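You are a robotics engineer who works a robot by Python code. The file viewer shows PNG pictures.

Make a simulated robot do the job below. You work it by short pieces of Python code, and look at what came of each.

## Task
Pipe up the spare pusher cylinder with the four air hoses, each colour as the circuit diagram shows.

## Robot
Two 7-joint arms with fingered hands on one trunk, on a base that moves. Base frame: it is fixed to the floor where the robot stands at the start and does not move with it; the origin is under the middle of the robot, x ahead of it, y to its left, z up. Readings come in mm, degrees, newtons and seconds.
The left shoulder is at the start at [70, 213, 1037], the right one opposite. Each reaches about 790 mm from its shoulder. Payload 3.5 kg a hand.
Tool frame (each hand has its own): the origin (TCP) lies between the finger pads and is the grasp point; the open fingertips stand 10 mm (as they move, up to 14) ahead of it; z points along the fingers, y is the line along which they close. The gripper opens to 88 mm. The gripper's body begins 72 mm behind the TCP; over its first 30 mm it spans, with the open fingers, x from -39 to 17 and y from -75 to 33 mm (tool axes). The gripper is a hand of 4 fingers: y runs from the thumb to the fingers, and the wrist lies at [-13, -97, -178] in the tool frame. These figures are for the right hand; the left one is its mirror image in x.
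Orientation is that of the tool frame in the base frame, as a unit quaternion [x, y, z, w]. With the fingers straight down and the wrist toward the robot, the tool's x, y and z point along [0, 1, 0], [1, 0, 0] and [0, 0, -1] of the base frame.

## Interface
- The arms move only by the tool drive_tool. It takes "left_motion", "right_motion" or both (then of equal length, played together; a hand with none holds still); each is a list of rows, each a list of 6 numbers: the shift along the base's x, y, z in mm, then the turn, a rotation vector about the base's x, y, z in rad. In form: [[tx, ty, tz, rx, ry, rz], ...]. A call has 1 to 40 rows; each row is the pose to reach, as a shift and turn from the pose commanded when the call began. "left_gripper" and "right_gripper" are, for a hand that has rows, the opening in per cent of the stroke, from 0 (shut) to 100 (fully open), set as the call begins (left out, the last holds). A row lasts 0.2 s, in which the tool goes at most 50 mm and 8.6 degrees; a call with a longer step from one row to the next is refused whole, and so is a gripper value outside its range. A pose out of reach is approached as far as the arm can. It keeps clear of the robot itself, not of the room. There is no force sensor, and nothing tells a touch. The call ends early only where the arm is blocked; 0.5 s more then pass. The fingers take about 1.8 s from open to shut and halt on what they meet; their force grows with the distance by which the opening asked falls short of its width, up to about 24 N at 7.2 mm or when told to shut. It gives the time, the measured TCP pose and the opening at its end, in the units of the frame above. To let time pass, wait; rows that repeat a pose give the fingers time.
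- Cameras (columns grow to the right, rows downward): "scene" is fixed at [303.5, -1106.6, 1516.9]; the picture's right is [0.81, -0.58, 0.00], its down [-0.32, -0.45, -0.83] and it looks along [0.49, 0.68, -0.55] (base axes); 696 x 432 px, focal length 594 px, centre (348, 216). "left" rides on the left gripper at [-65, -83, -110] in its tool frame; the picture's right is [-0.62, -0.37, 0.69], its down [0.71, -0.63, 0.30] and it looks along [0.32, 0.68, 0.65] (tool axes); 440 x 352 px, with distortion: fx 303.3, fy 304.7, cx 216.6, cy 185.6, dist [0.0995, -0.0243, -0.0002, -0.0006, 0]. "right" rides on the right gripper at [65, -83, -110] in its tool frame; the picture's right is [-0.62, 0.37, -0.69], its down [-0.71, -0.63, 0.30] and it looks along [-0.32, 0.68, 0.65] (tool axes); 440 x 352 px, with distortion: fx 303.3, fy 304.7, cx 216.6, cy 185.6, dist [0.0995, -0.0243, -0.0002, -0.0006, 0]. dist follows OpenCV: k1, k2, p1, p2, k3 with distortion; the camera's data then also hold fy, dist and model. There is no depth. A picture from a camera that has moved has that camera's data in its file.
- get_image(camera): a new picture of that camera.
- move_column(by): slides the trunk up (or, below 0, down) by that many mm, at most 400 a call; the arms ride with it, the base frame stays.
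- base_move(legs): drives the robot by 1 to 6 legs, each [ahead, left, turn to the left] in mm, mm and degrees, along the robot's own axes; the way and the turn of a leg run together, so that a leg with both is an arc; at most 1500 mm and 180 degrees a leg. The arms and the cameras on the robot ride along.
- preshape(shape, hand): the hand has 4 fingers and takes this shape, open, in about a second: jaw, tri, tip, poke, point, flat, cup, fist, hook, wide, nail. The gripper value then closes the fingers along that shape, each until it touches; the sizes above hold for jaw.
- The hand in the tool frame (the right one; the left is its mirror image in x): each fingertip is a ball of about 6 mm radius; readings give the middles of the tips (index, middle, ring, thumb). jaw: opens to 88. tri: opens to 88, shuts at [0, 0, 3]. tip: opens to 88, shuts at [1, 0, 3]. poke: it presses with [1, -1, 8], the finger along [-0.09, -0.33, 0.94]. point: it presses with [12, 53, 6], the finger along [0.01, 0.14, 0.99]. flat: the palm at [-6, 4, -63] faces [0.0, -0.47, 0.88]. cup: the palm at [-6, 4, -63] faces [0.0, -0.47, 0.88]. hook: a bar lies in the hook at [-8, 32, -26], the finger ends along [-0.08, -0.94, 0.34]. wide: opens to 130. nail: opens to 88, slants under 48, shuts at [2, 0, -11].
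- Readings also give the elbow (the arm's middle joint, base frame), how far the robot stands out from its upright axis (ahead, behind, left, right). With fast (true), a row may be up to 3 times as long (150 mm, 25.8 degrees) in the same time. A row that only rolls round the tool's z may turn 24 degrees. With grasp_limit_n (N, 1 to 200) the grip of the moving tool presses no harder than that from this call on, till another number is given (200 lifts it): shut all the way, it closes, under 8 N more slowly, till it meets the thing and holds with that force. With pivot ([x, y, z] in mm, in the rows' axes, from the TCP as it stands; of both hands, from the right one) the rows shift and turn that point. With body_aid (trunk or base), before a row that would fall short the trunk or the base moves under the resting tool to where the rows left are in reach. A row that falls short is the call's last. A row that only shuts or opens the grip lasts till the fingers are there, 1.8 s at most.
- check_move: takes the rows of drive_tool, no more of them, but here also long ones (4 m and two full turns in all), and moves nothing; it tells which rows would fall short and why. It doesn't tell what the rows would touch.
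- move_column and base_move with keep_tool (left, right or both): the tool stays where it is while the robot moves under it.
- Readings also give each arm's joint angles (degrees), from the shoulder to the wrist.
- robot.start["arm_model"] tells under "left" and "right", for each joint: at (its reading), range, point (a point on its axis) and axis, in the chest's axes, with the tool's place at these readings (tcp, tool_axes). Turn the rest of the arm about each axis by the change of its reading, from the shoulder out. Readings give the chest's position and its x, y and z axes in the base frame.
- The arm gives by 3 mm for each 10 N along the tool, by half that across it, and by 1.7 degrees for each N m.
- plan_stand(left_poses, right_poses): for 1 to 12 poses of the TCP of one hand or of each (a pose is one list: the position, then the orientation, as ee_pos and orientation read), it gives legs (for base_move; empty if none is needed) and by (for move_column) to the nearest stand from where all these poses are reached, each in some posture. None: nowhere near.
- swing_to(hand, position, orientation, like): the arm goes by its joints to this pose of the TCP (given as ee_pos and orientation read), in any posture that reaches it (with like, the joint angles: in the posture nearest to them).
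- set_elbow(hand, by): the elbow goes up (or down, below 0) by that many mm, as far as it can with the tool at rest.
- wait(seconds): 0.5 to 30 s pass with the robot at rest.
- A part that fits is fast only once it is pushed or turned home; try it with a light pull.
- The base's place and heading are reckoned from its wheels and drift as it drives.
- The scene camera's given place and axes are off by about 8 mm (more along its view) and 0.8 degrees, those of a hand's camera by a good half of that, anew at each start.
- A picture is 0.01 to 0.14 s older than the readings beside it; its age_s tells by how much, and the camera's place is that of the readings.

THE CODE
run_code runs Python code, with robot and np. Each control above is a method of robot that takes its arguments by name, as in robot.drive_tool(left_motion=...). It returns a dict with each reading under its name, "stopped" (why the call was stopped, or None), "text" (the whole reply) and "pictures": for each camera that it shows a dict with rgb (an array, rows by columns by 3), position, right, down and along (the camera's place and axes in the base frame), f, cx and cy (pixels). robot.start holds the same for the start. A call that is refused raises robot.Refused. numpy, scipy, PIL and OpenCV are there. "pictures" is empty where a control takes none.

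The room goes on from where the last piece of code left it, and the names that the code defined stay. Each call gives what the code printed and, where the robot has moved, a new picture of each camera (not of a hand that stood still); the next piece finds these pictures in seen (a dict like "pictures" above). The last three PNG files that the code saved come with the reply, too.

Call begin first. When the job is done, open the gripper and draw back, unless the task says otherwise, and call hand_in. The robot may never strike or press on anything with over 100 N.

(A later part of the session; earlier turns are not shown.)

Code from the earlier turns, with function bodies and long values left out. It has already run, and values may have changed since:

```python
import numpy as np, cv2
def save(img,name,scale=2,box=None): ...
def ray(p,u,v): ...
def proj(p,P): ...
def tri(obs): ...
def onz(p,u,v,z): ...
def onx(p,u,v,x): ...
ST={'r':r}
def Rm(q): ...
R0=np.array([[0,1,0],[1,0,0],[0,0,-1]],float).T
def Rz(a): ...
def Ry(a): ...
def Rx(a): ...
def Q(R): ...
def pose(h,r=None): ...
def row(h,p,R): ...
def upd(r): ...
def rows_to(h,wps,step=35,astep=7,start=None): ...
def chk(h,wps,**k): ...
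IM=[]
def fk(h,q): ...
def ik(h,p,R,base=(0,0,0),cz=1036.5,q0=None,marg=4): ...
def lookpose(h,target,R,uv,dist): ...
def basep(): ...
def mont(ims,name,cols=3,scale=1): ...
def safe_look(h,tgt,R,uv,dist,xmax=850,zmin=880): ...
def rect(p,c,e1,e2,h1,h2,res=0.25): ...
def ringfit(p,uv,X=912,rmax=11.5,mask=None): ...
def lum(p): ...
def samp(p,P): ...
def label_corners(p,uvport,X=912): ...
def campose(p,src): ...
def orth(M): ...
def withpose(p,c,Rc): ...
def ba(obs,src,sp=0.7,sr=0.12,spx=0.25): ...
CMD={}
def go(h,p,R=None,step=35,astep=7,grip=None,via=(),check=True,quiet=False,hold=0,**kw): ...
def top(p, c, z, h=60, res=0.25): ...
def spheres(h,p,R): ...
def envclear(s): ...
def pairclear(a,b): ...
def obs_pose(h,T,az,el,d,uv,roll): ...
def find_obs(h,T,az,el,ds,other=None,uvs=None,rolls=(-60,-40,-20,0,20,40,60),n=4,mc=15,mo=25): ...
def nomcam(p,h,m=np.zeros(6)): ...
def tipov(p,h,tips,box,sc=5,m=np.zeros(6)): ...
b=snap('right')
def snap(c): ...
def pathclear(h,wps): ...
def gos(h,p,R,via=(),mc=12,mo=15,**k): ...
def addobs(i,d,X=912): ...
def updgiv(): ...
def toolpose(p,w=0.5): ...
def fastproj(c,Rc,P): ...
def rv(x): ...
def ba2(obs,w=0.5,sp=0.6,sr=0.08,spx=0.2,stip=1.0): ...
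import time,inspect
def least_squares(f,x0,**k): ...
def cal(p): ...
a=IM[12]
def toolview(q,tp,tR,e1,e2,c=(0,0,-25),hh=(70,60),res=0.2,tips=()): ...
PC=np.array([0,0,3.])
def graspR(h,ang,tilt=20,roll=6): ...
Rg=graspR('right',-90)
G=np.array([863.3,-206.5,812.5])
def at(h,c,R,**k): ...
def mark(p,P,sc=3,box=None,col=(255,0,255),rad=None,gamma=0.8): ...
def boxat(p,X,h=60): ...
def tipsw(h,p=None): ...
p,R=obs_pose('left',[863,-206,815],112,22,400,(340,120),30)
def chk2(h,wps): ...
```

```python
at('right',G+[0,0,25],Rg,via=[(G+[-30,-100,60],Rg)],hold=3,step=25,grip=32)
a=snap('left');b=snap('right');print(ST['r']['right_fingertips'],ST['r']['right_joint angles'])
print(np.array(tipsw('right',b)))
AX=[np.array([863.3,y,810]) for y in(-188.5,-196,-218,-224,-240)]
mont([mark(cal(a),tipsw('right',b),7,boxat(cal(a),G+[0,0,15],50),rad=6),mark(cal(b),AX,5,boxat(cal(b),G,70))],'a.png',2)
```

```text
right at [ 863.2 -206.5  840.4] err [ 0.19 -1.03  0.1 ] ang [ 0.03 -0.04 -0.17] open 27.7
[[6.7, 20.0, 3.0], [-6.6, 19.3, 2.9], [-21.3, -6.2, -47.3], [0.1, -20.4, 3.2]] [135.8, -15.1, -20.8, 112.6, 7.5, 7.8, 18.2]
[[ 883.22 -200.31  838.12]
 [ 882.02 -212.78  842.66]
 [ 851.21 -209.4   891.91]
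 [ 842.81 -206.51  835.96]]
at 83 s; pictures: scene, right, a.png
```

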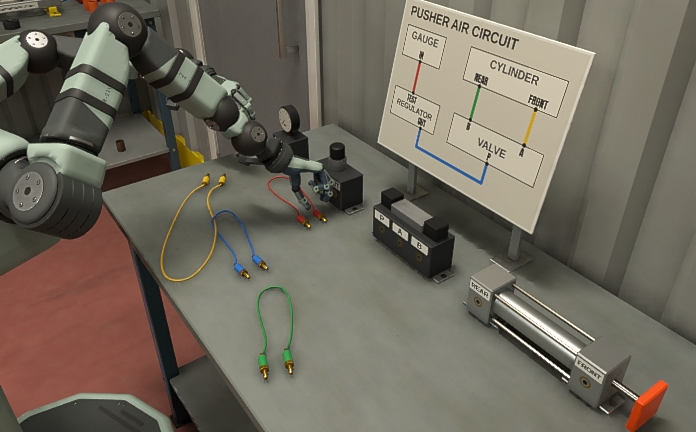

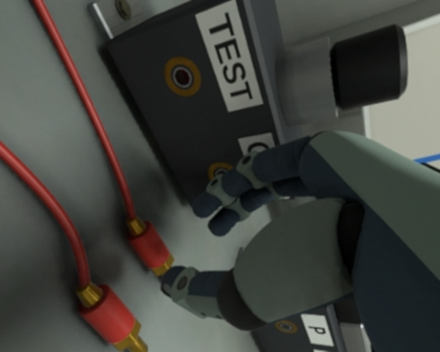

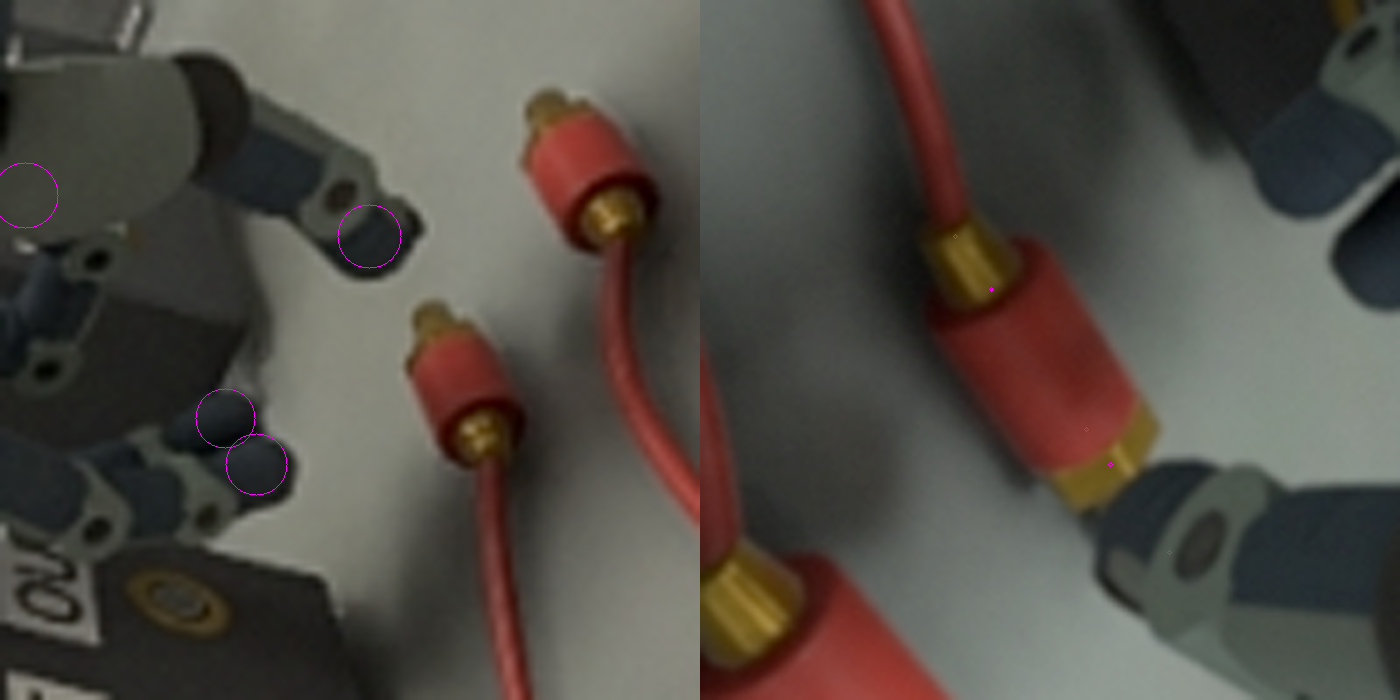

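```python
at('right',G+[0,0,12],Rg,hold=2,step=8,grip=26);print(ST['r']['right_fingertips'])
for dz in (5,3,2,1,0):
    at('right',G+[0,0,dz],Rg,hold=2,step=4);print(dz,ST['r']['right_fingertips'])
a=snap('left');b=snap('right');print(np.array(tipsw('right',b)))
mont([mark(cal(a),tipsw('right',b),7,boxat(cal(a),G+[0,0,15],50),rad=6),mark(cal(b),AX,5,boxat(cal(b),G,70))],'a.png',2)
```

```text
right at [ 862.3 -205.4  827.1] err [-0.71  0.07 -0.2 ] ang [ 0.02 -0.01 -0.01] open 21.9
[[7.7, 16.7, 3.7], [-6.6, 18.6, 2.5], [-21.3, -6.2, -47.3], [0.2, -17.6, 1.5]]
right at [ 861.5 -207.1  820.4] err [-1.51 -1.63  0.1 ] ang [ 0.03 -0.04 -0.17] open 22.5
5 [[7.7, 16.7, 3.7], [-8.2, 18.0, 2.3], [-21.3, -6.2, -47.3], [0.0, -17.8, 2.0]]
right at [ 862.  -205.9  818.4] err [-1.01 -0.43  0.1 ] ang [ 0.02 -0.01 -0.01] open 22.5
3 [[7.7, 16.7, 3.7], [-8.2, 18.0, 2.3], [-21.3, -6.2, -47.3], [0.0, -17.8, 2.0]]
right at [ 863.1 -205.1  818.8] err [0.09 0.37 1.5 ] ang [ 0.02 -0.01 -0.01] open 22.5
2 [[7.7, 16.7, 3.7], [-8.2, 18.0, 2.3], [-21.3, -6.2, -47.3], [0.0, -17.8, 2.0]]
right at [ 862.3 -205.4  816.5] err [-0.71  0.07  0.2 ] ang [ 0.02 -0.01 -0.01] open 22.5
1 [[7.7, 16.7, 3.7], [-8.2, 18.0, 2.3], [-21.3, -6.2, -47.3], [0.0, -17.8, 2.0]]
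right at [ 861.9 -204.6  816.8] err [-1.11  0.87  1.5 ] ang [ 0.02 -0.01 -0.01] open 22.5
0 [[7.7, 16.7, 3.7], [-8.2, 18.0, 2.3], [-21.3, -6.2, -47.3], [0.0, -17.8, 2.0]]
[[ 879.32 -199.19  813.37]
 [ 879.89 -213.66  820.21]
 [ 850.48 -209.    868.49]
 [ 844.56 -205.79  813.96]]
at 88 s; pictures: scene, right, a.png
```

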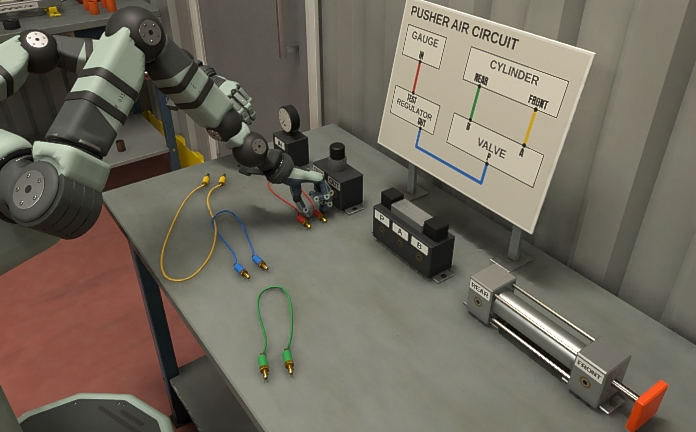

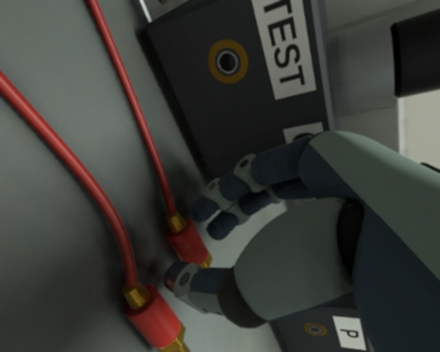

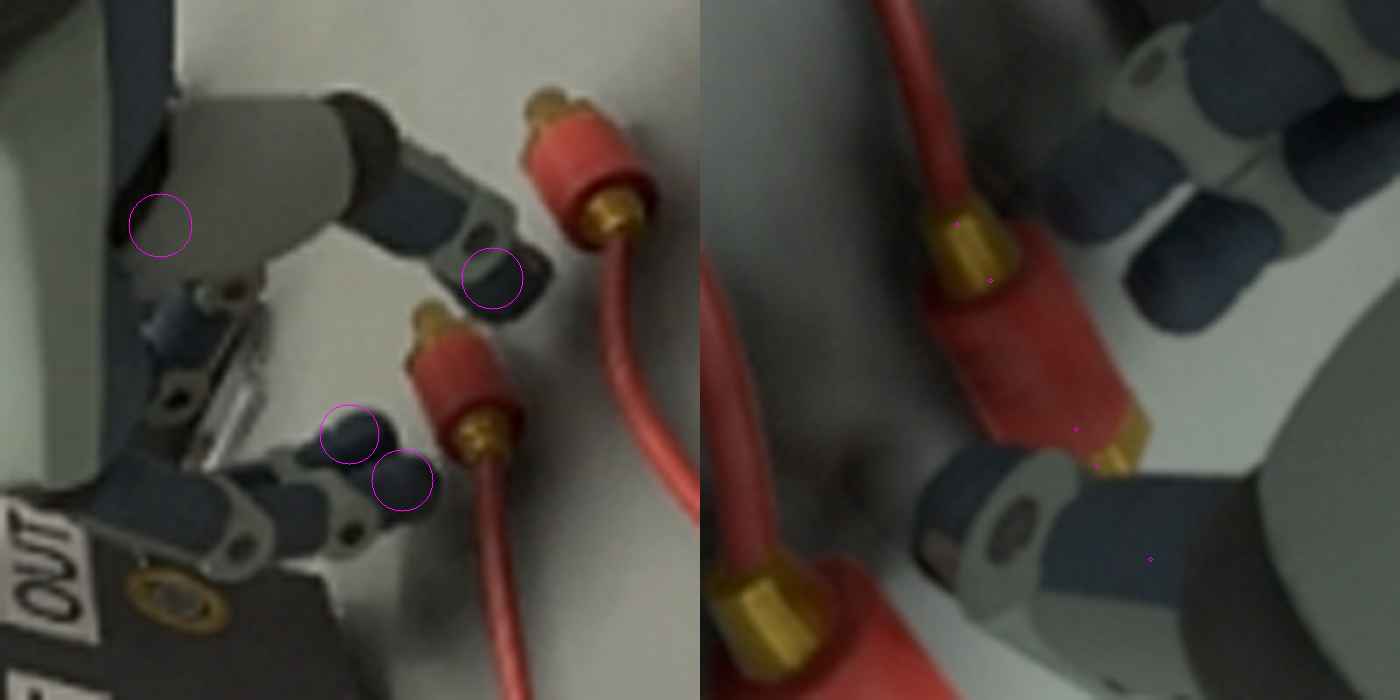

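```python
f0=ST['r']['right_fingertips'];seq=[b]
for dz in (-1,-2,-3,-4):
    at('right',G+[0,0,dz],Rg,hold=2,step=4);f=ST['r']['right_fingertips'];print(dz,f);seq.append(snap('right'))
    if f!=f0: break
a=snap('left')
def shift(p,q,box):
    A=lum(p)[box[1]:box[3],box[0]:box[2]].astype(np.float32);Bb=lum(q).astype(np.float32)
    W=np.array([[1,0,box[0]],[0,1,box[1]]],np.float32)
    try: c,W=cv2.findTransformECC(A,Bb,W,cv2.MOTION_TRANSLATION,(3,60,1e-5),None,3)
    except Exception as e: return None
    return W[:,2]-box[:2]
for s in seq[1:]: print('ring',shift(seq[0],s,np.array([205,35,255,85])),'index',shift(seq[0],s,np.array([200,178,232,215])),'thumb',shift(seq[0],s,np.array([178,268,215,300])))
mont([mark(cal(a),tipsw('right',seq[-1]),7,boxat(cal(a),G+[0,0,15],50),rad=6),mark(cal(seq[-1]),AX,5,boxat(cal(b),G,70))],'a.png',2)
```

```text
right at [ 862.5 -205.9  814.8] err [-0.51 -0.43  0.5 ] ang [ 0.02 -0.01 -0.01] open 22.5
-1 [[7.7, 16.7, 3.7], [-8.2, 18.0, 2.3], [-21.3, -6.2, -47.3], [0.0, -17.8, 2.0]]
right at [ 863.3 -207.3  813.9] err [ 0.29 -1.83  0.6 ] ang [ 0.02 -0.01 -0.01] open 22.5
-2 [[7.7, 16.7, 3.7], [-8.2, 18.0, 2.3], [-21.3, -6.2, -47.3], [0.0, -17.8, 2.0]]
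right at [ 862.3 -206.9  813.7] err [-0.71 -1.43  1.4 ] ang [ 0.02  0.15 -0.04] open 22.5
-3 [[7.7, 16.7, 3.7], [-8.2, 18.0, 2.3], [-21.3, -6.2, -47.3], [0.0, -17.8, 2.0]]
right at [ 863.5 -206.6  812.3] err [ 0.49 -1.13  1.  ] ang [ 0.02 -0.01 -0.01] open 22.5
-4 [[7.7, 16.7, 3.7], [-8.2, 18.0, 2.3], [-21.3, -6.2, -47.3], [0.0, -17.8, 2.0]]
ring [ 1.42 -2.63] index [-0.05 -0.04] thumb [-0.03  0.2 ]
ring [ 3.43 -4.09] index [ 0.02 -0.02] thumb [-0.01  0.21]
ring [ 6.09 -3.69] index [ 0.1  -0.08] thumb [-0.    0.14]
ring [ 6.83 -4.43] index [ 0.1  -0.09] thumb [-0.01  0.14]
at 91 s; pictures: scene, right, a.png
```

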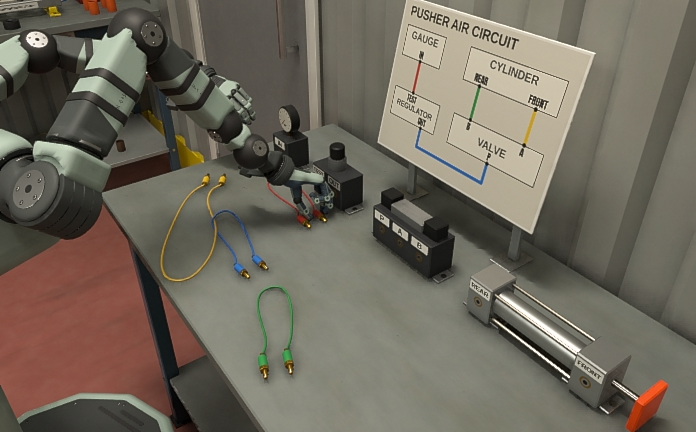

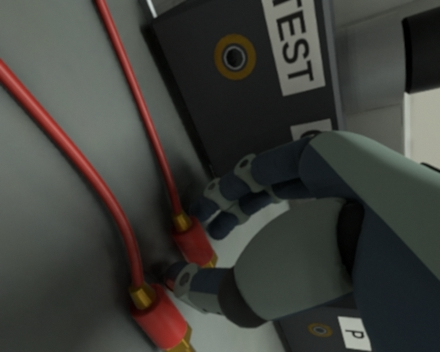

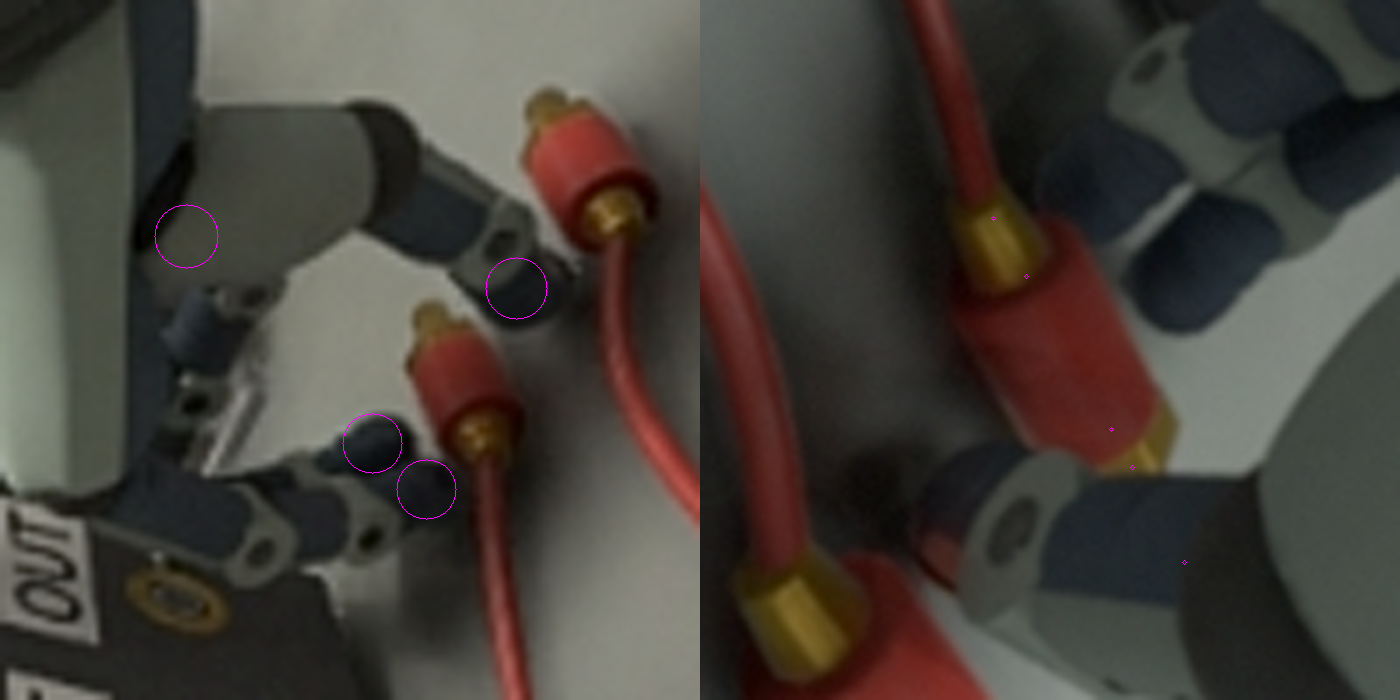

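```python
G2=G+[0,0,-3]
at('right',G2,Rg,hold=1)
at('right',G2,Rg,grip=0,hold=3);print(ST['r']['right_fingertips'])
b1=snap('right');a1=snap('left')
at('right',G2+[0,0,25],Rg,step=6,hold=2);print(ST['r']['right_fingertips'])
b2=snap('right');a2=snap('left')
bx=boxat(cal(b),G,70)
mont([mark(cal(a1),[],7,boxat(cal(a),G+[0,0,15],50)),mark(cal(b1),[],5,bx),mark(cal(a2),[],7,boxat(cal(a),G+[0,0,15],50)),mark(cal(b2),[],5,bx)],'a.png',2)
```

```text
right at [ 864.3 -206.3  813.4] err [ 1.29 -0.83  1.1 ] ang [ 0.02 -0.01 -0.01] open 22.5
right at [ 862.1 -205.1  815.7] err [-0.91  0.37  3.4 ] ang [-0.07 -0.27 -0.05] open 3.9
[[8.1, 7.9, 3.5], [-8.7, 7.6, 3.0], [-20.8, -5.8, -50.8], [-2.6, -10.2, 1.8]]
right at [ 863.4 -205.9  839.1] err [ 0.39 -0.43  1.8 ] ang [ 0.02 -0.01 -0.01] open 0.0
[[7.9, -2.6, 1.9], [-7.7, -6.7, -2.4], [-20.6, -6.0, -52.3], [0.1, 8.6, -3.3]]
at 95 s; pictures: scene, right, a.png
```

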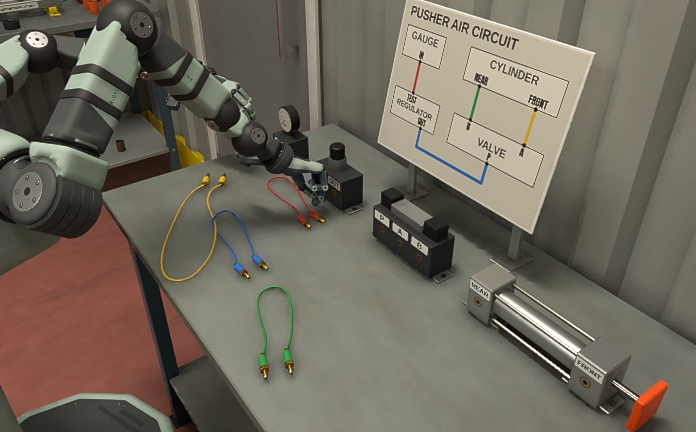

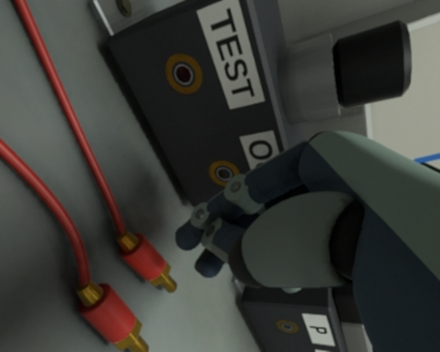

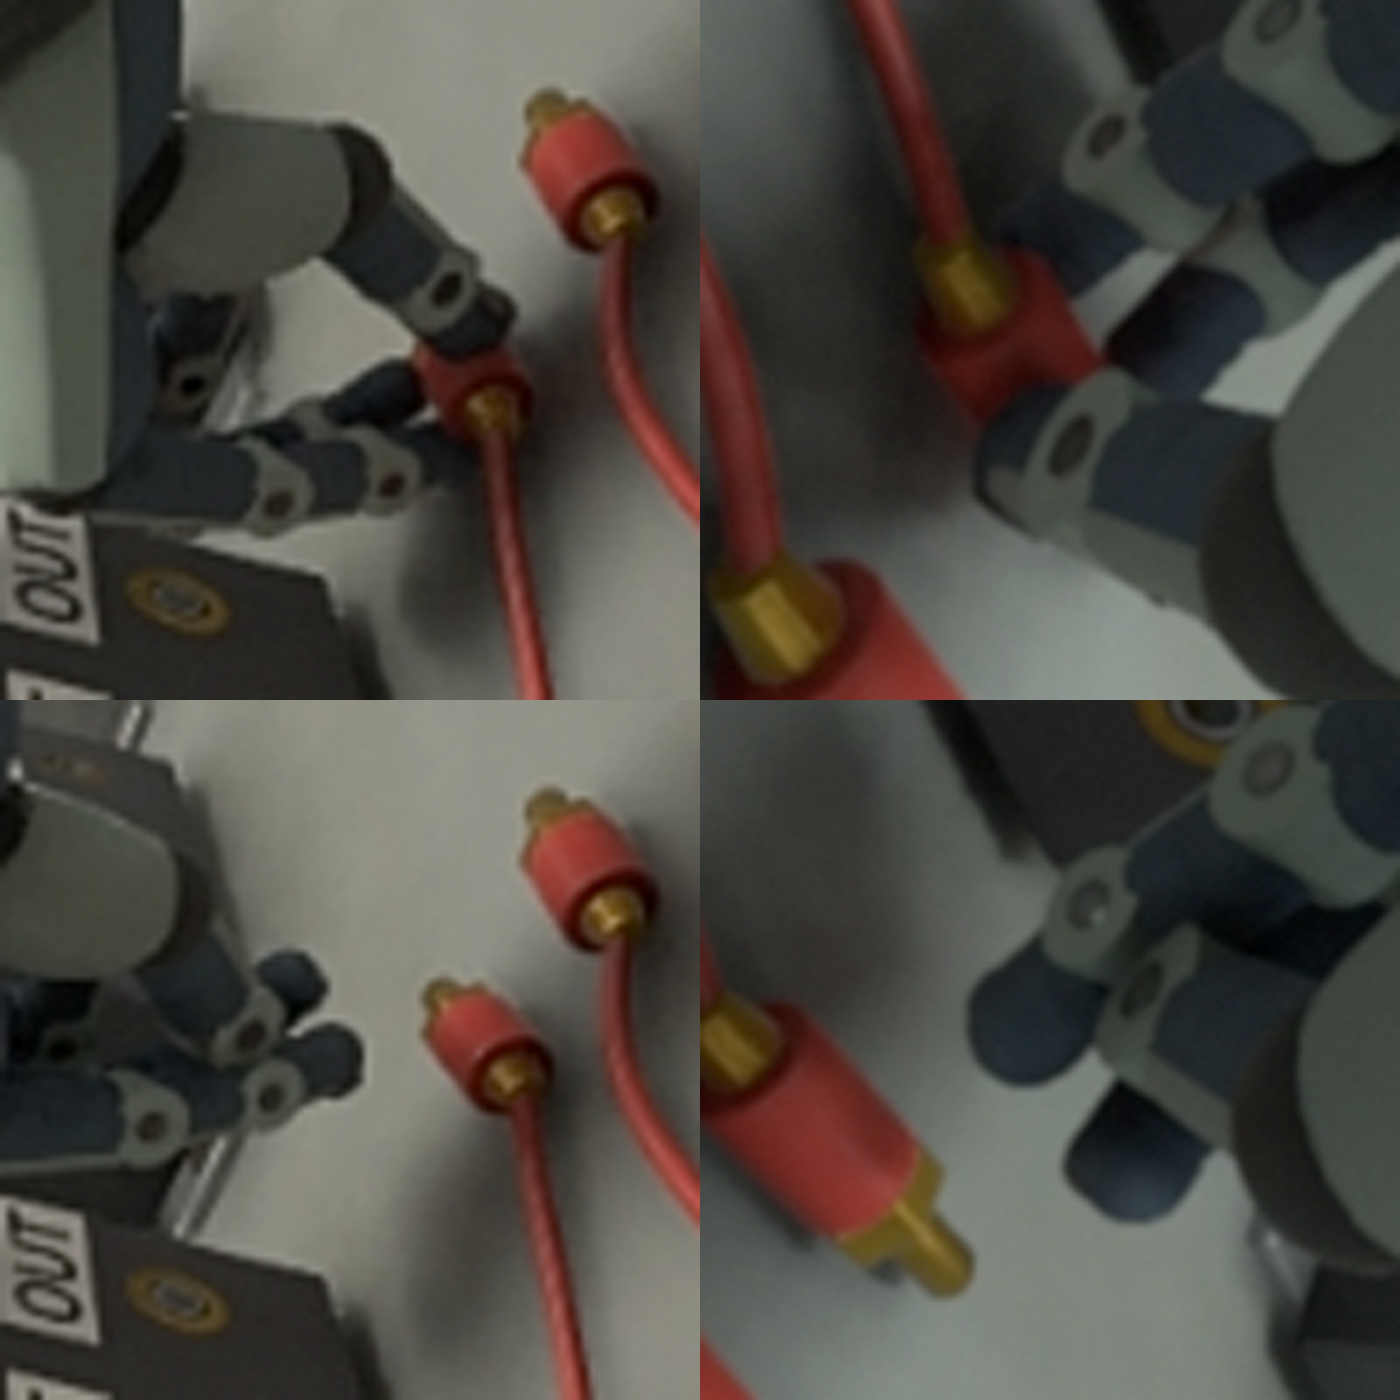

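```python
at('right',G2+[-10,-10,45],Rg,grip=30,hold=2)
pr=np.array([770,-270,890.]);Rr=Rz(10)@R0
go('right',pr,Rr,via=[(np.array([820,-280,880.]),Rg)],hold=1)
rv1=snap('right')
r=upd(robot.preshape(shape='nail',hand='right'))
p,R=obs_pose('left',pr+[0,0,20],104,10,230,(335,115),-30)
gos('left',p,R,via=[([780,0,930],CMD['left'][1])],hold=2)
ims=[]
for g in (40,27,16):
    go('right',pr,Rr,grip=g,hold=2);a=snap('left');b=snap('right');print(g,ST['r']['right_fingertips'])
    ims.append(toolview(cal(a),*toolpose(b),[0,-1,0],[0,0,1],c=(2,0,-20),hh=(60,40),res=0.18,tips=ST['r']['right_fingertips']))
ims.append(mark(cal(b),[],5,[130,200,263,290]))
mont(ims,'a.png',2)
```

```text
right at [ 851.9 -216.   859. ] err [-1.11 -0.53  1.7 ] ang [ 0.02 -0.01 -0.01] open 25.3
right at [ 770.5 -270.4  889.7] err [ 0.5 -0.4 -0.3] ang [-0.16 -0.01  0.14] open 27.2
left at [ 804.1 -156.4  880.1] err [ 0.67 -2.22 -1.04] ang [-0.15  0.26 -0.06] open 16.6
right at [ 770.5 -270.8  889.7] err [ 0.5 -0.8 -0.3] ang [-0.16 -0.01  0.14] open 34.9
40 [[0.9, 23.0, -10.9], [-8.4, -2.9, -39.1], [-21.4, -5.7, -45.7], [0.6, -24.4, -12.1]]
right at [ 770.5 -270.8  889.7] err [ 0.5 -0.8 -0.3] ang [-0.16 -0.01  0.14] open 24.9
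27 [[2.5, 17.9, -11.6], [-8.6, -3.1, -39.9], [-21.4, -5.7, -45.7], [0.8, -19.0, -11.9]]
right at [ 770.5 -270.8  889.7] err [ 0.5 -0.8 -0.3] ang [-0.16 -0.01  0.14] open 14.0
16 [[3.1, 13.5, -9.8], [-7.7, -2.1, -39.5], [-21.4, -5.7, -45.7], [2.1, -13.8, -11.3]]
at 108 s; pictures: scene, right, left, a.png
```

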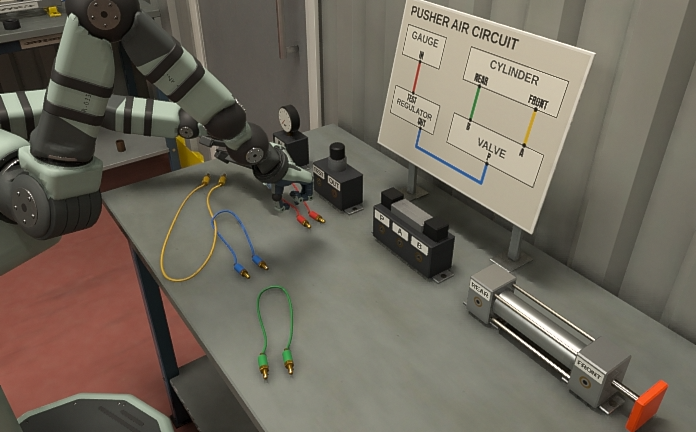

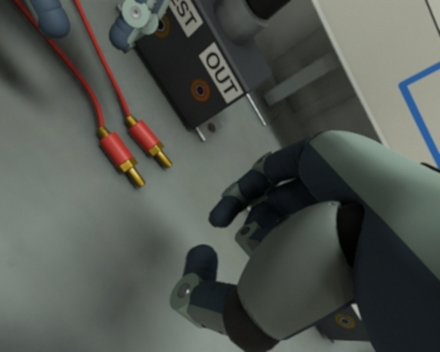

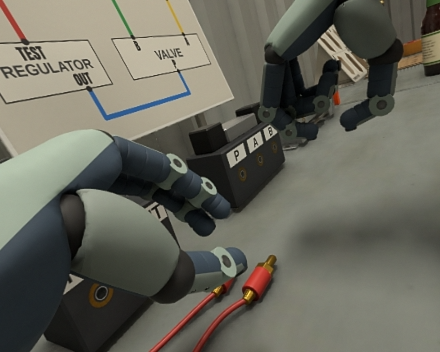

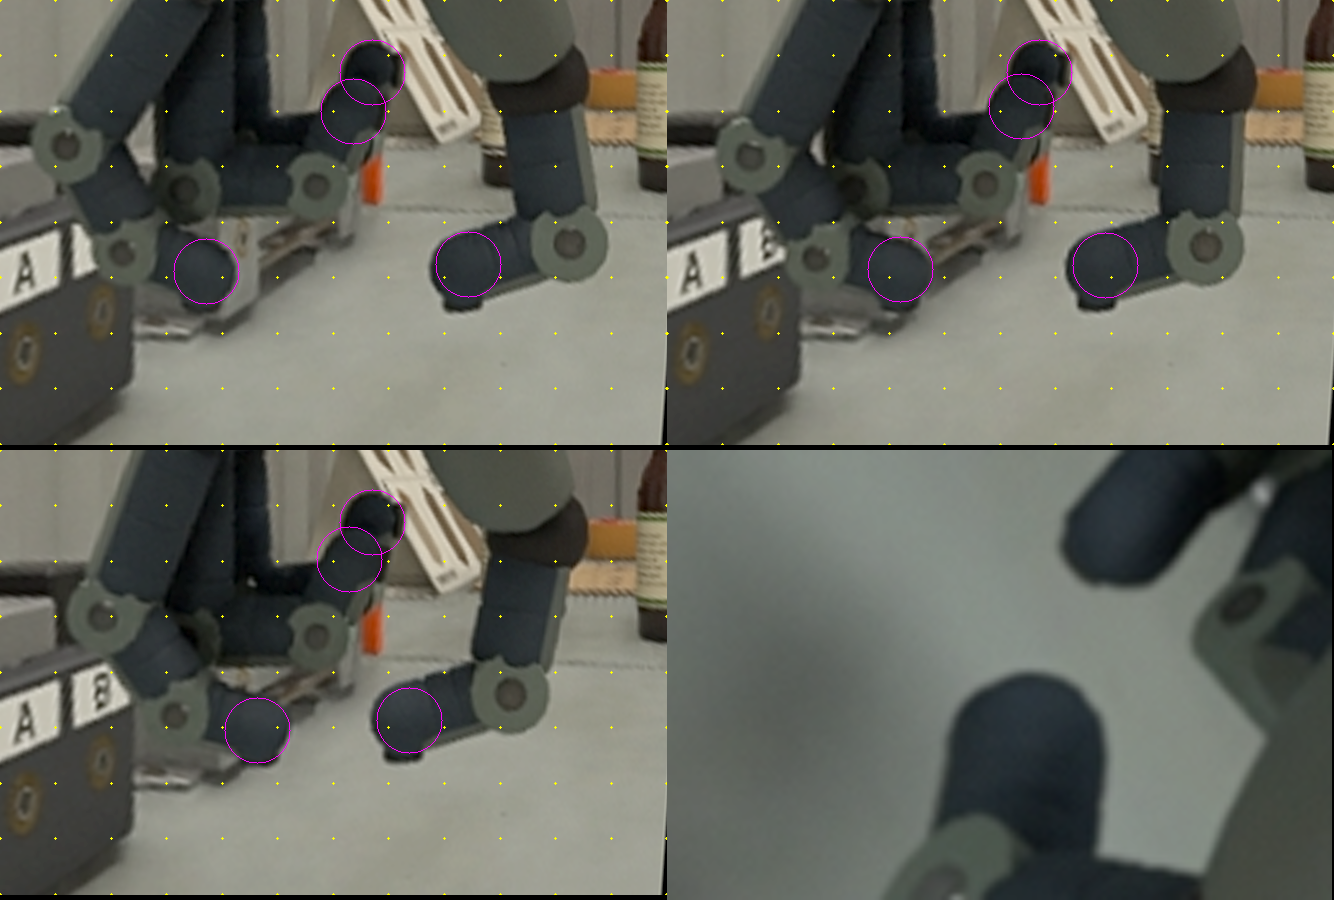

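```python
# plug frame: s along axis, 0 = front face of hex, + toward tip
PARTS=[(-35.5,-28,2.6,3.9,1),(-28,-6,7,7,0),(-6,0,7.1,7.1,1),(0,14.8,3.1,3.1,1),(14.8,16,3.1,2.2,1)]
TH=np.linspace(0,2*np.pi,20,endpoint=False)
def dirv(yaw,pit=0): y,p=np.radians(yaw),np.radians(pit);return np.array([np.cos(p)*np.cos(y),np.cos(p)*np.sin(y),np.sin(p)])
def plugpolys(q,o,d):
    e1=np.cross(d,[0,0,1.]);e1/=np.linalg.norm(e1);e2=np.cross(d,e1);C=np.cos(TH)[:,None]*e1+np.sin(TH)[:,None]*e2
    out=[];sc=(q['position']-o)@d
    for s0,s1,r0,r1,c in PARTS:
        uv=proj(q,np.r_[o+d*s0+C*r0,o+d*s1+C*r1]);out.append((abs((s0+s1)/2-sc) if not s0<sc<s1 else 0,uv,c))
    out.sort(key=lambda x:-x[0]);return [(u,c) for _,u,c in out]
def render(q,o,d,box,ss=4,blur=0.9):
    H,W=box[3]-box[1],box[2]-box[0];m=np.zeros((H*ss,W*ss,3),np.uint8)
    for uv,c in plugpolys(q,o,d):
        pts=cv2.convexHull((((uv-box[:2]+0.5)*ss-0.5)*16).astype(np.int32));cv2.fillConvexPoly(m,pts,(255,0,0) if c==0 else (0,255,0),cv2.LINE_AA,4)
    m=cv2.resize(m.astype(np.float32)/255,(W,H),interpolation=cv2.INTER_AREA)[...,:2]
    return cv2.GaussianBlur(m,(0,0),blur)
def chroma(rgb):
    f=rgb.astype(np.float32);s=f.sum(2)+30;return np.stack([(f[...,0]-f[...,2])/s,(f[...,1]*2-f[...,0]-f[...,2])/s/1.7],-1)
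def prep(q,o,d,srange=None,excl=None):
    uv=np.concatenate([u for u,_ in plugpolys(q,o,d)]);H,W=q['rgb'].shape[:2]
    box=np.array([max(0,uv[:,0].min()-10),max(0,uv[:,1].min()-10),min(W,uv[:,0].max()+10),min(H,uv[:,1].max()+10)]).astype(int)
    ch=chroma(q['rgb'][box[1]:box[3],box[0]:box[2]]);m=render(q,o,d,box).sum(2)
    w=cv2.dilate((m>0.3).astype(np.uint8),cv2.getStructuringElement(cv2.MORPH_ELLIPSE,(11,11)))>0
    if excl is not None: w&=~excl[box[1]:box[3],box[0]:box[2]]
    return q,box,ch,w
def resid(pre,o,d):
    q,box,ch,w=pre;m=render(q,o,d,box);A=np.c_[m[w],1-m[w].sum(1)];co=np.linalg.lstsq(A,ch[w],rcond=None)[0];return (A@co-ch[w]).ravel()
def gn(f,x,h,n=12):
    x=np.array(x,float);h=np.array(h,float)
    for it in range(n):
        r=f(x);J=np.stack([(f(x+np.eye(len(x))[k]*h[k])-f(x-np.eye(len(x))[k]*h[k]))/(2*h[k]) for k in range(len(x))],1)
        s=1.5*np.median(np.abs(r))+1e-6;w=1/np.sqrt(1+(r/(3*s))**2)
        dx=-np.linalg.solve((J*w[:,None]).T@J+1e-6*np.eye(len(x)),(J*w[:,None]).T@r)*1.3;dx=np.clip(dx,-8*h,8*h);x+=dx
        if np.all(np.abs(dx)<0.05*h):break
    return x
def fit_table(qs,x,y,yaw,z=810,freez=False):
    X=np.array([x,y,yaw,z],float)
    for rep in range(3):
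        pres=[prep(q,np.array([X[0],X[1],X[3]]),dirv(X[2])) for q in qs]
        if freez: X=gn(lambda v:np.concatenate([resid(p,np.array([v[0],v[1],v[3]]),dirv(v[2])) for p in pres]),X,[.3,.3,1,.3])
        else: X[:3]=gn(lambda v:np.concatenate([resid(p,np.array([v[0],v[1],z]),dirv(v[2])) for p in pres]),X[:3],[.3,.3,1])
    return X
def showplug(q,o,d,h=45,sc=5,extra=()):
    box=np.array(boxat(q,o-d*10,h));im=mark(q,extra,sc,box,col=(0,255,255))
    for uv,c in plugpolys(q,o,d):
        pts=cv2.convexHull((((uv-box[:2]+0.5)*sc-0.5)*16).astype(np.int32));cv2.polylines(im,[pts],True,(255,255,255),1,cv2.LINE_AA,4)
    return im
t=time.time()
qs=[cal(rv1),cal(b)]
X2=fit_table(qs,864,-226,-80);X1=fit_table(qs,824.3,-223.5,-90);print(X1,X2,time.time()-t)
print(fit_table([cal(IM[i]) for i in(3,8,13,11)],824.3,-223.5,-90,freez=True))
mont([showplug(q,np.array([X[0],X[1],X[3]]),dirv(X[2])) for q in qs for X in (X1,X2)],'a.png',2)
```

```text
[ 823.38 -223.66  -90.82  810.  ] [ 855.99 -224.57  -82.54  810.  ] 0.5062203407287598
[ 825.2  -223.2   -90.63  808.13]
at 108 s; pictures: a.png
```

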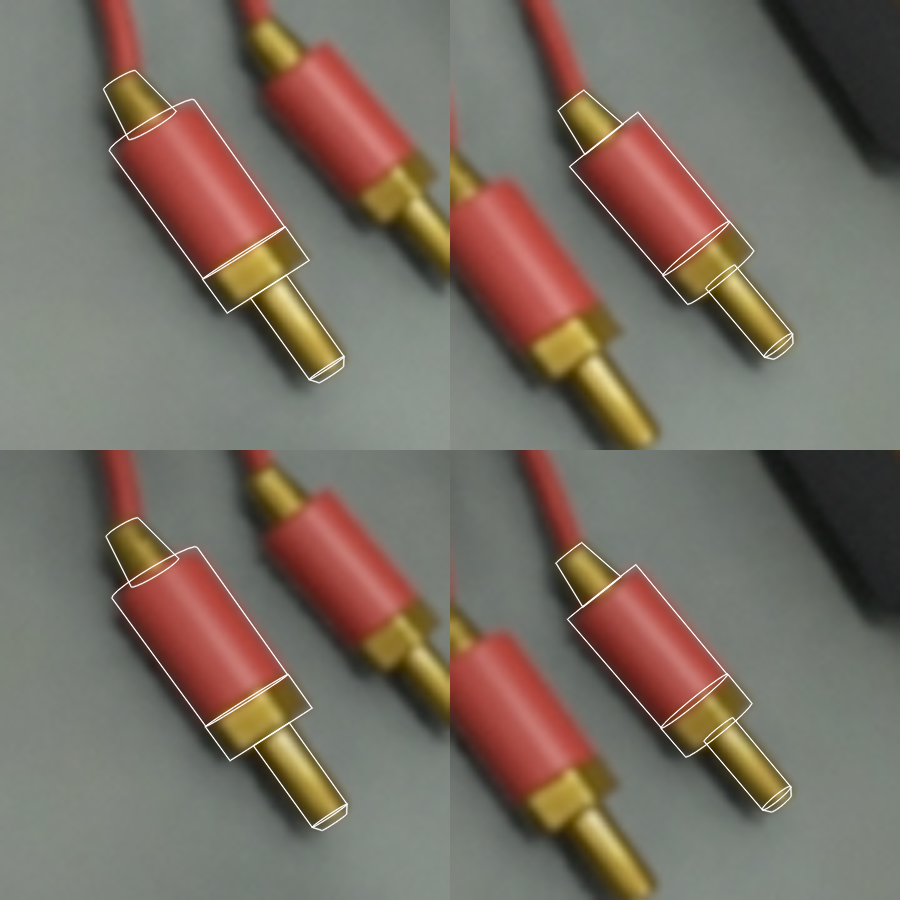

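```python
ZP=808.3
X2=fit_table(qs,856,-224.5,-82.5,ZP);X1=fit_table(qs,824.3,-223.5,-90,ZP);print(X1,X2)
p,R=obs_pose('left',[855,-206,815],112,15,330,(340,120),10)
gos('left',p,R,hold=1)
upd(robot.preshape(shape='tri',hand='right'))
d=dirv(X2[2]);G=np.array([X2[0],X2[1],809.0])-d*17
Rg=graspR('right',X2[2],0,0)
at('right',G+[0,0,22],Rg,via=[(G+[-30,-30,60],Rg)],grip=24,hold=3);print(ST['r']['right_fingertips'])
a=snap('left');b=snap('right');Xc=fit_table([cal(b)],*X2[:3],ZP);print(Xc)
mont([mark(cal(a),tipsw('right',b),5,boxat(cal(a),G+[0,0,15],45),rad=6),showplug(cal(b),np.r_[Xc[:2],ZP],dirv(Xc[2]))],'a.png',2)
```

```text
[ 824.66 -223.53  -90.8   808.3 ] [ 857.54 -224.47  -82.55  808.3 ]
left at [855.5  -3.4 871.6] err [ 1.13 -1.29 -0.25] ang [0.03 0.13 0.11] open 16.6
right at [ 856.  -209.1  834.4] err [ 0.67 -1.49  0.4 ] ang [-0.26  0.23  0.09] open 20.3
[[6.8, 14.4, 2.9], [-7.5, 14.8, 2.8], [-21.6, -6.1, -47.2], [0.2, -14.8, 1.8]]
[ 856.48 -219.94  -88.08  808.3 ]
at 113 s; pictures: scene, right, left, a.png
```

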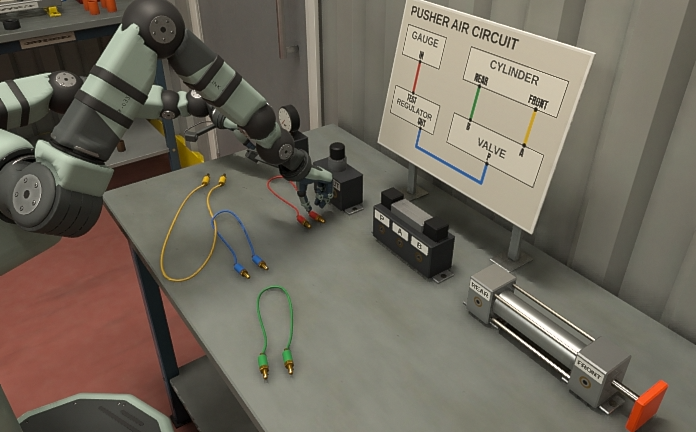

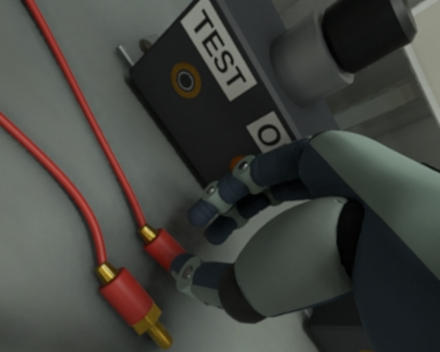

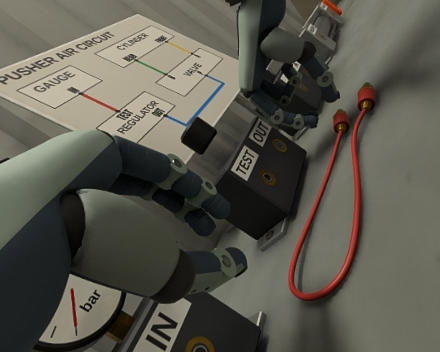

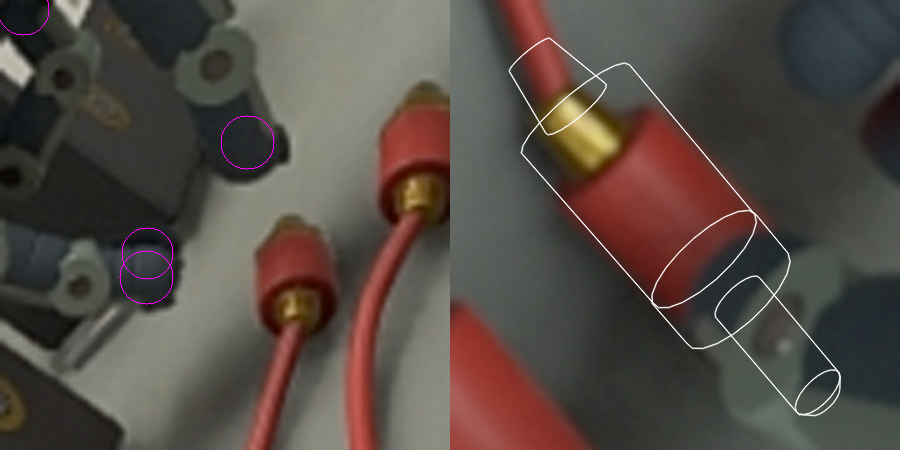

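```python
at('right',G+[0,0,3],Rg,hold=2,step=6);seq=[snap('right')];las=[snap('left')]
for dz in (1,0,-1):
    at('right',G+[0,0,dz],Rg,hold=2,step=4);seq.append(snap('right'));las.append(snap('left'))
for s,l in zip(seq[1:],las[1:]): print('ring',shift(seq[0],s,np.array([205,35,255,85])),'left view',shift(las[0],l,np.array([300,70,345,100])))
print(ST['r']['right_fingertips'])
at('right',G+[0,0,-0.5],Rg,grip=0,grasp_limit_n=5,hold=4);print(ST['r']['right_fingertips'])
b1=snap('right');a1=snap('left')
at('right',G+[0,0,24],Rg,step=6,hold=2);print(ST['r']['right_fingertips'])
b2=snap('right');a2=snap('left')
bx=[135,170,275,310];ba_=boxat(cal(a),G+[0,0,15],50)
mont([mark(cal(las[-1]),[],4.5,ba_),mark(cal(a1),[],4.5,ba_),mark(cal(a2),[],4.5,ba_),mark(cal(seq[-1]),[],3.2,bx),mark(cal(b1),[],3.2,bx),mark(cal(b2),[],3.2,bx)],'a.png',3)
```

```text
right at [ 855.9 -210.6  815.8] err [ 0.57 -2.99  0.8 ] ang [-0.26  0.23  0.09] open 21.2
right at [ 855.  -208.4  812.3] err [-0.33 -0.79 -0.7 ] ang [-0.27  0.39  0.09] open 21.2
right at [ 856.1 -208.9  812.6] err [ 0.77 -1.29  0.6 ] ang [-0.26  0.23  0.09] open 21.2
right at [ 855.2 -209.7  813.2] err [-0.13 -2.09  2.2 ] ang [-0.26  0.23  0.09] open 21.2
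ring [ 4.42 -3.08] left view [1.84 0.3 ]
ring [ 6.27 -4.29] left view [2.34 1.2 ]
ring [ 6.94 -4.78] left view [3.11 0.33]
[[7.3, 15.2, 3.4], [-6.6, 16.9, 2.9], [-21.1, -5.4, -46.4], [0.2, -17.6, 2.1]]
right at [ 855.2 -209.7  813.6] err [-0.13 -2.09  2.1 ] ang [-0.26  0.23  0.09] open 7.6
[[7.2, 10.8, 3.8], [-7.2, 9.6, 4.2], [-21.4, -5.1, -51.8], [-0.4, -12.8, 2.7]]
right at [ 855.  -207.1  837. ] err [-0.33  0.51  1.  ] ang [-0.26  0.23  0.09] open 7.3
[[7.2, 10.8, 3.8], [-7.2, 9.6, 4.2], [-20.1, -4.4, -54.1], [-0.4, -12.8, 2.7]]
at 120 s; pictures: scene, right, a.png
```

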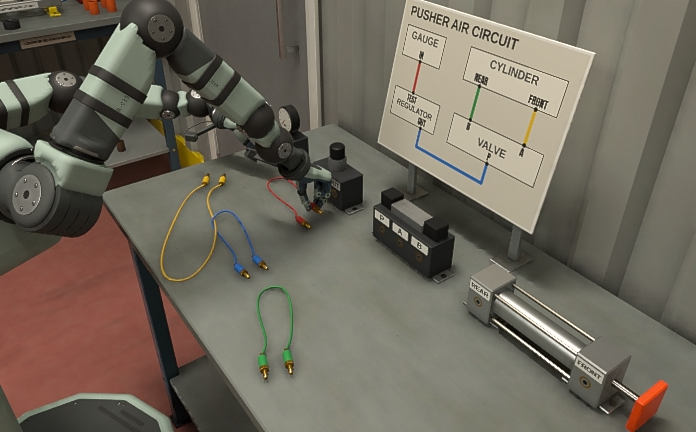

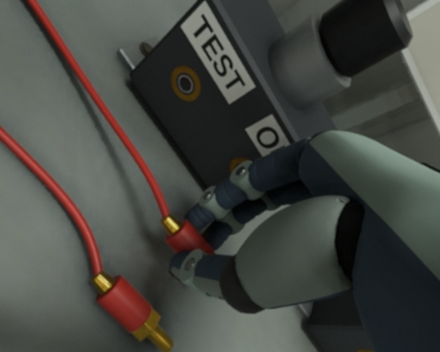

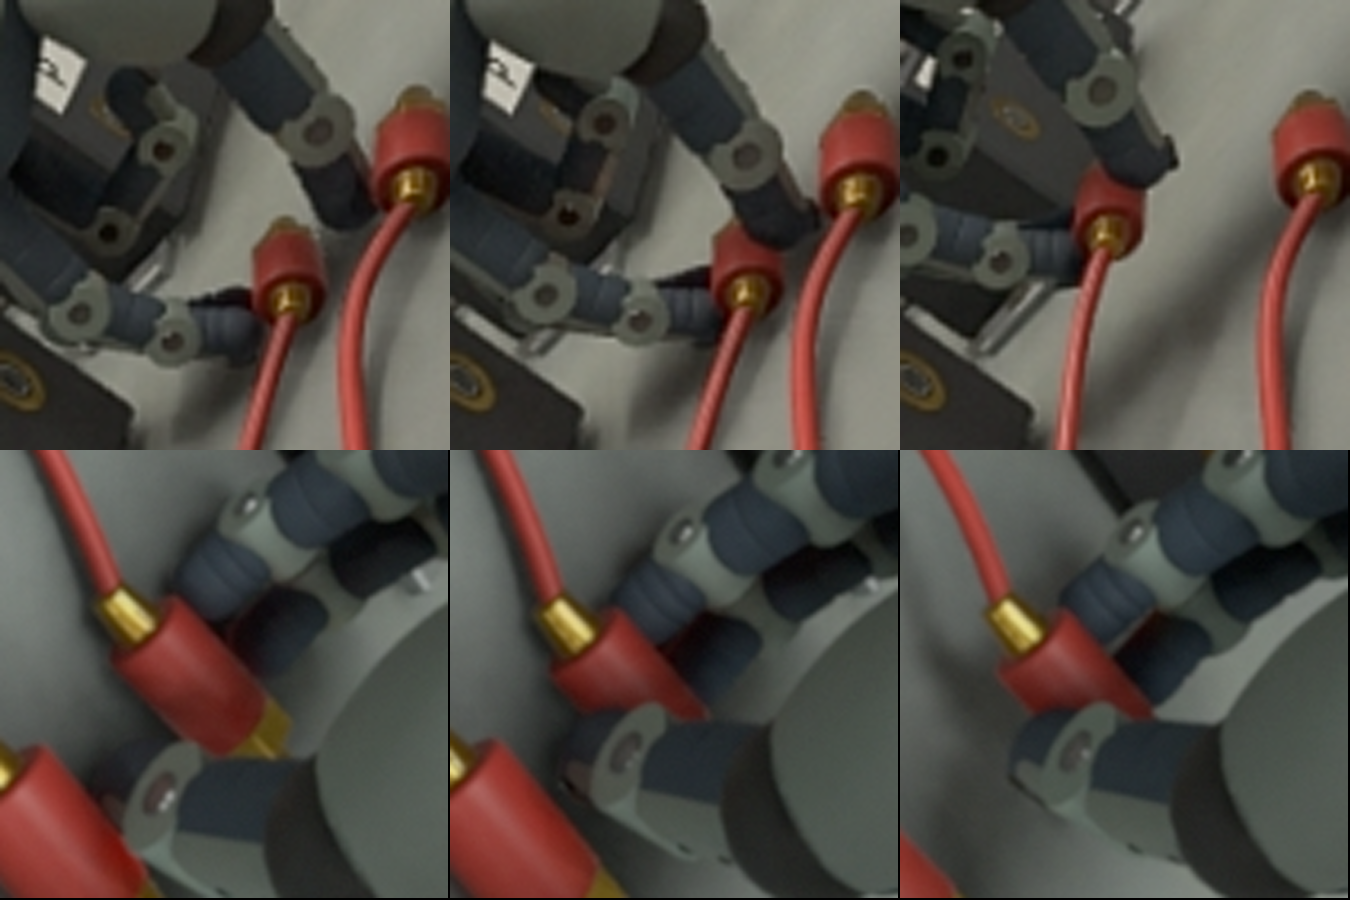

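```python
H=G+[0,0,10]
at('right',H,Rg,step=6,hold=1);s0=snap('right');l0=snap('left');ims=[mark(s0,[],3.2,bx)];ims2=[mark(l0,[],4.5,ba_)]
for F in (8,12,16):
    at('right',H,Rg,grip=0,grasp_limit_n=F,hold=4,quiet=True);s=snap('right');l=snap('left')
    sh=shift(s0,s,np.array([160,212,192,245]))
    print(F,ST['r']['right_opening'],ST['r']['right_fingertips'],sh);ims.append(mark(s,[],3.2,bx));ims2.append(mark(l,[],4.5,ba_))
    if sh is None or np.abs(sh).max()>3: break
mont(ims,'a.png',2);mont(ims2,'b.png',2)
```

```text
right at [ 855.7 -208.   822.9] err [ 0.37 -0.39  0.9 ] ang [-0.27  0.39  0.09] open 7.3
8 8.0 [[8.1, 10.2, 3.2], [-7.2, 9.6, 4.2], [-20.6, -4.1, -54.5], [-0.4, -12.8, 2.7]] [-0.38  0.74]
12 7.8 [[6.8, 10.2, 3.2], [-7.2, 9.6, 4.2], [-20.6, -4.1, -54.5], [0.6, -11.2, 1.8]] [0.28 0.32]
16 7.6 [[6.8, 10.2, 3.2], [-6.5, 8.6, 3.7], [-20.6, -4.1, -54.5], [0.6, -11.2, 1.8]] [0.2  0.01]
at 125 s; pictures: scene, right, a.png, b.png
```

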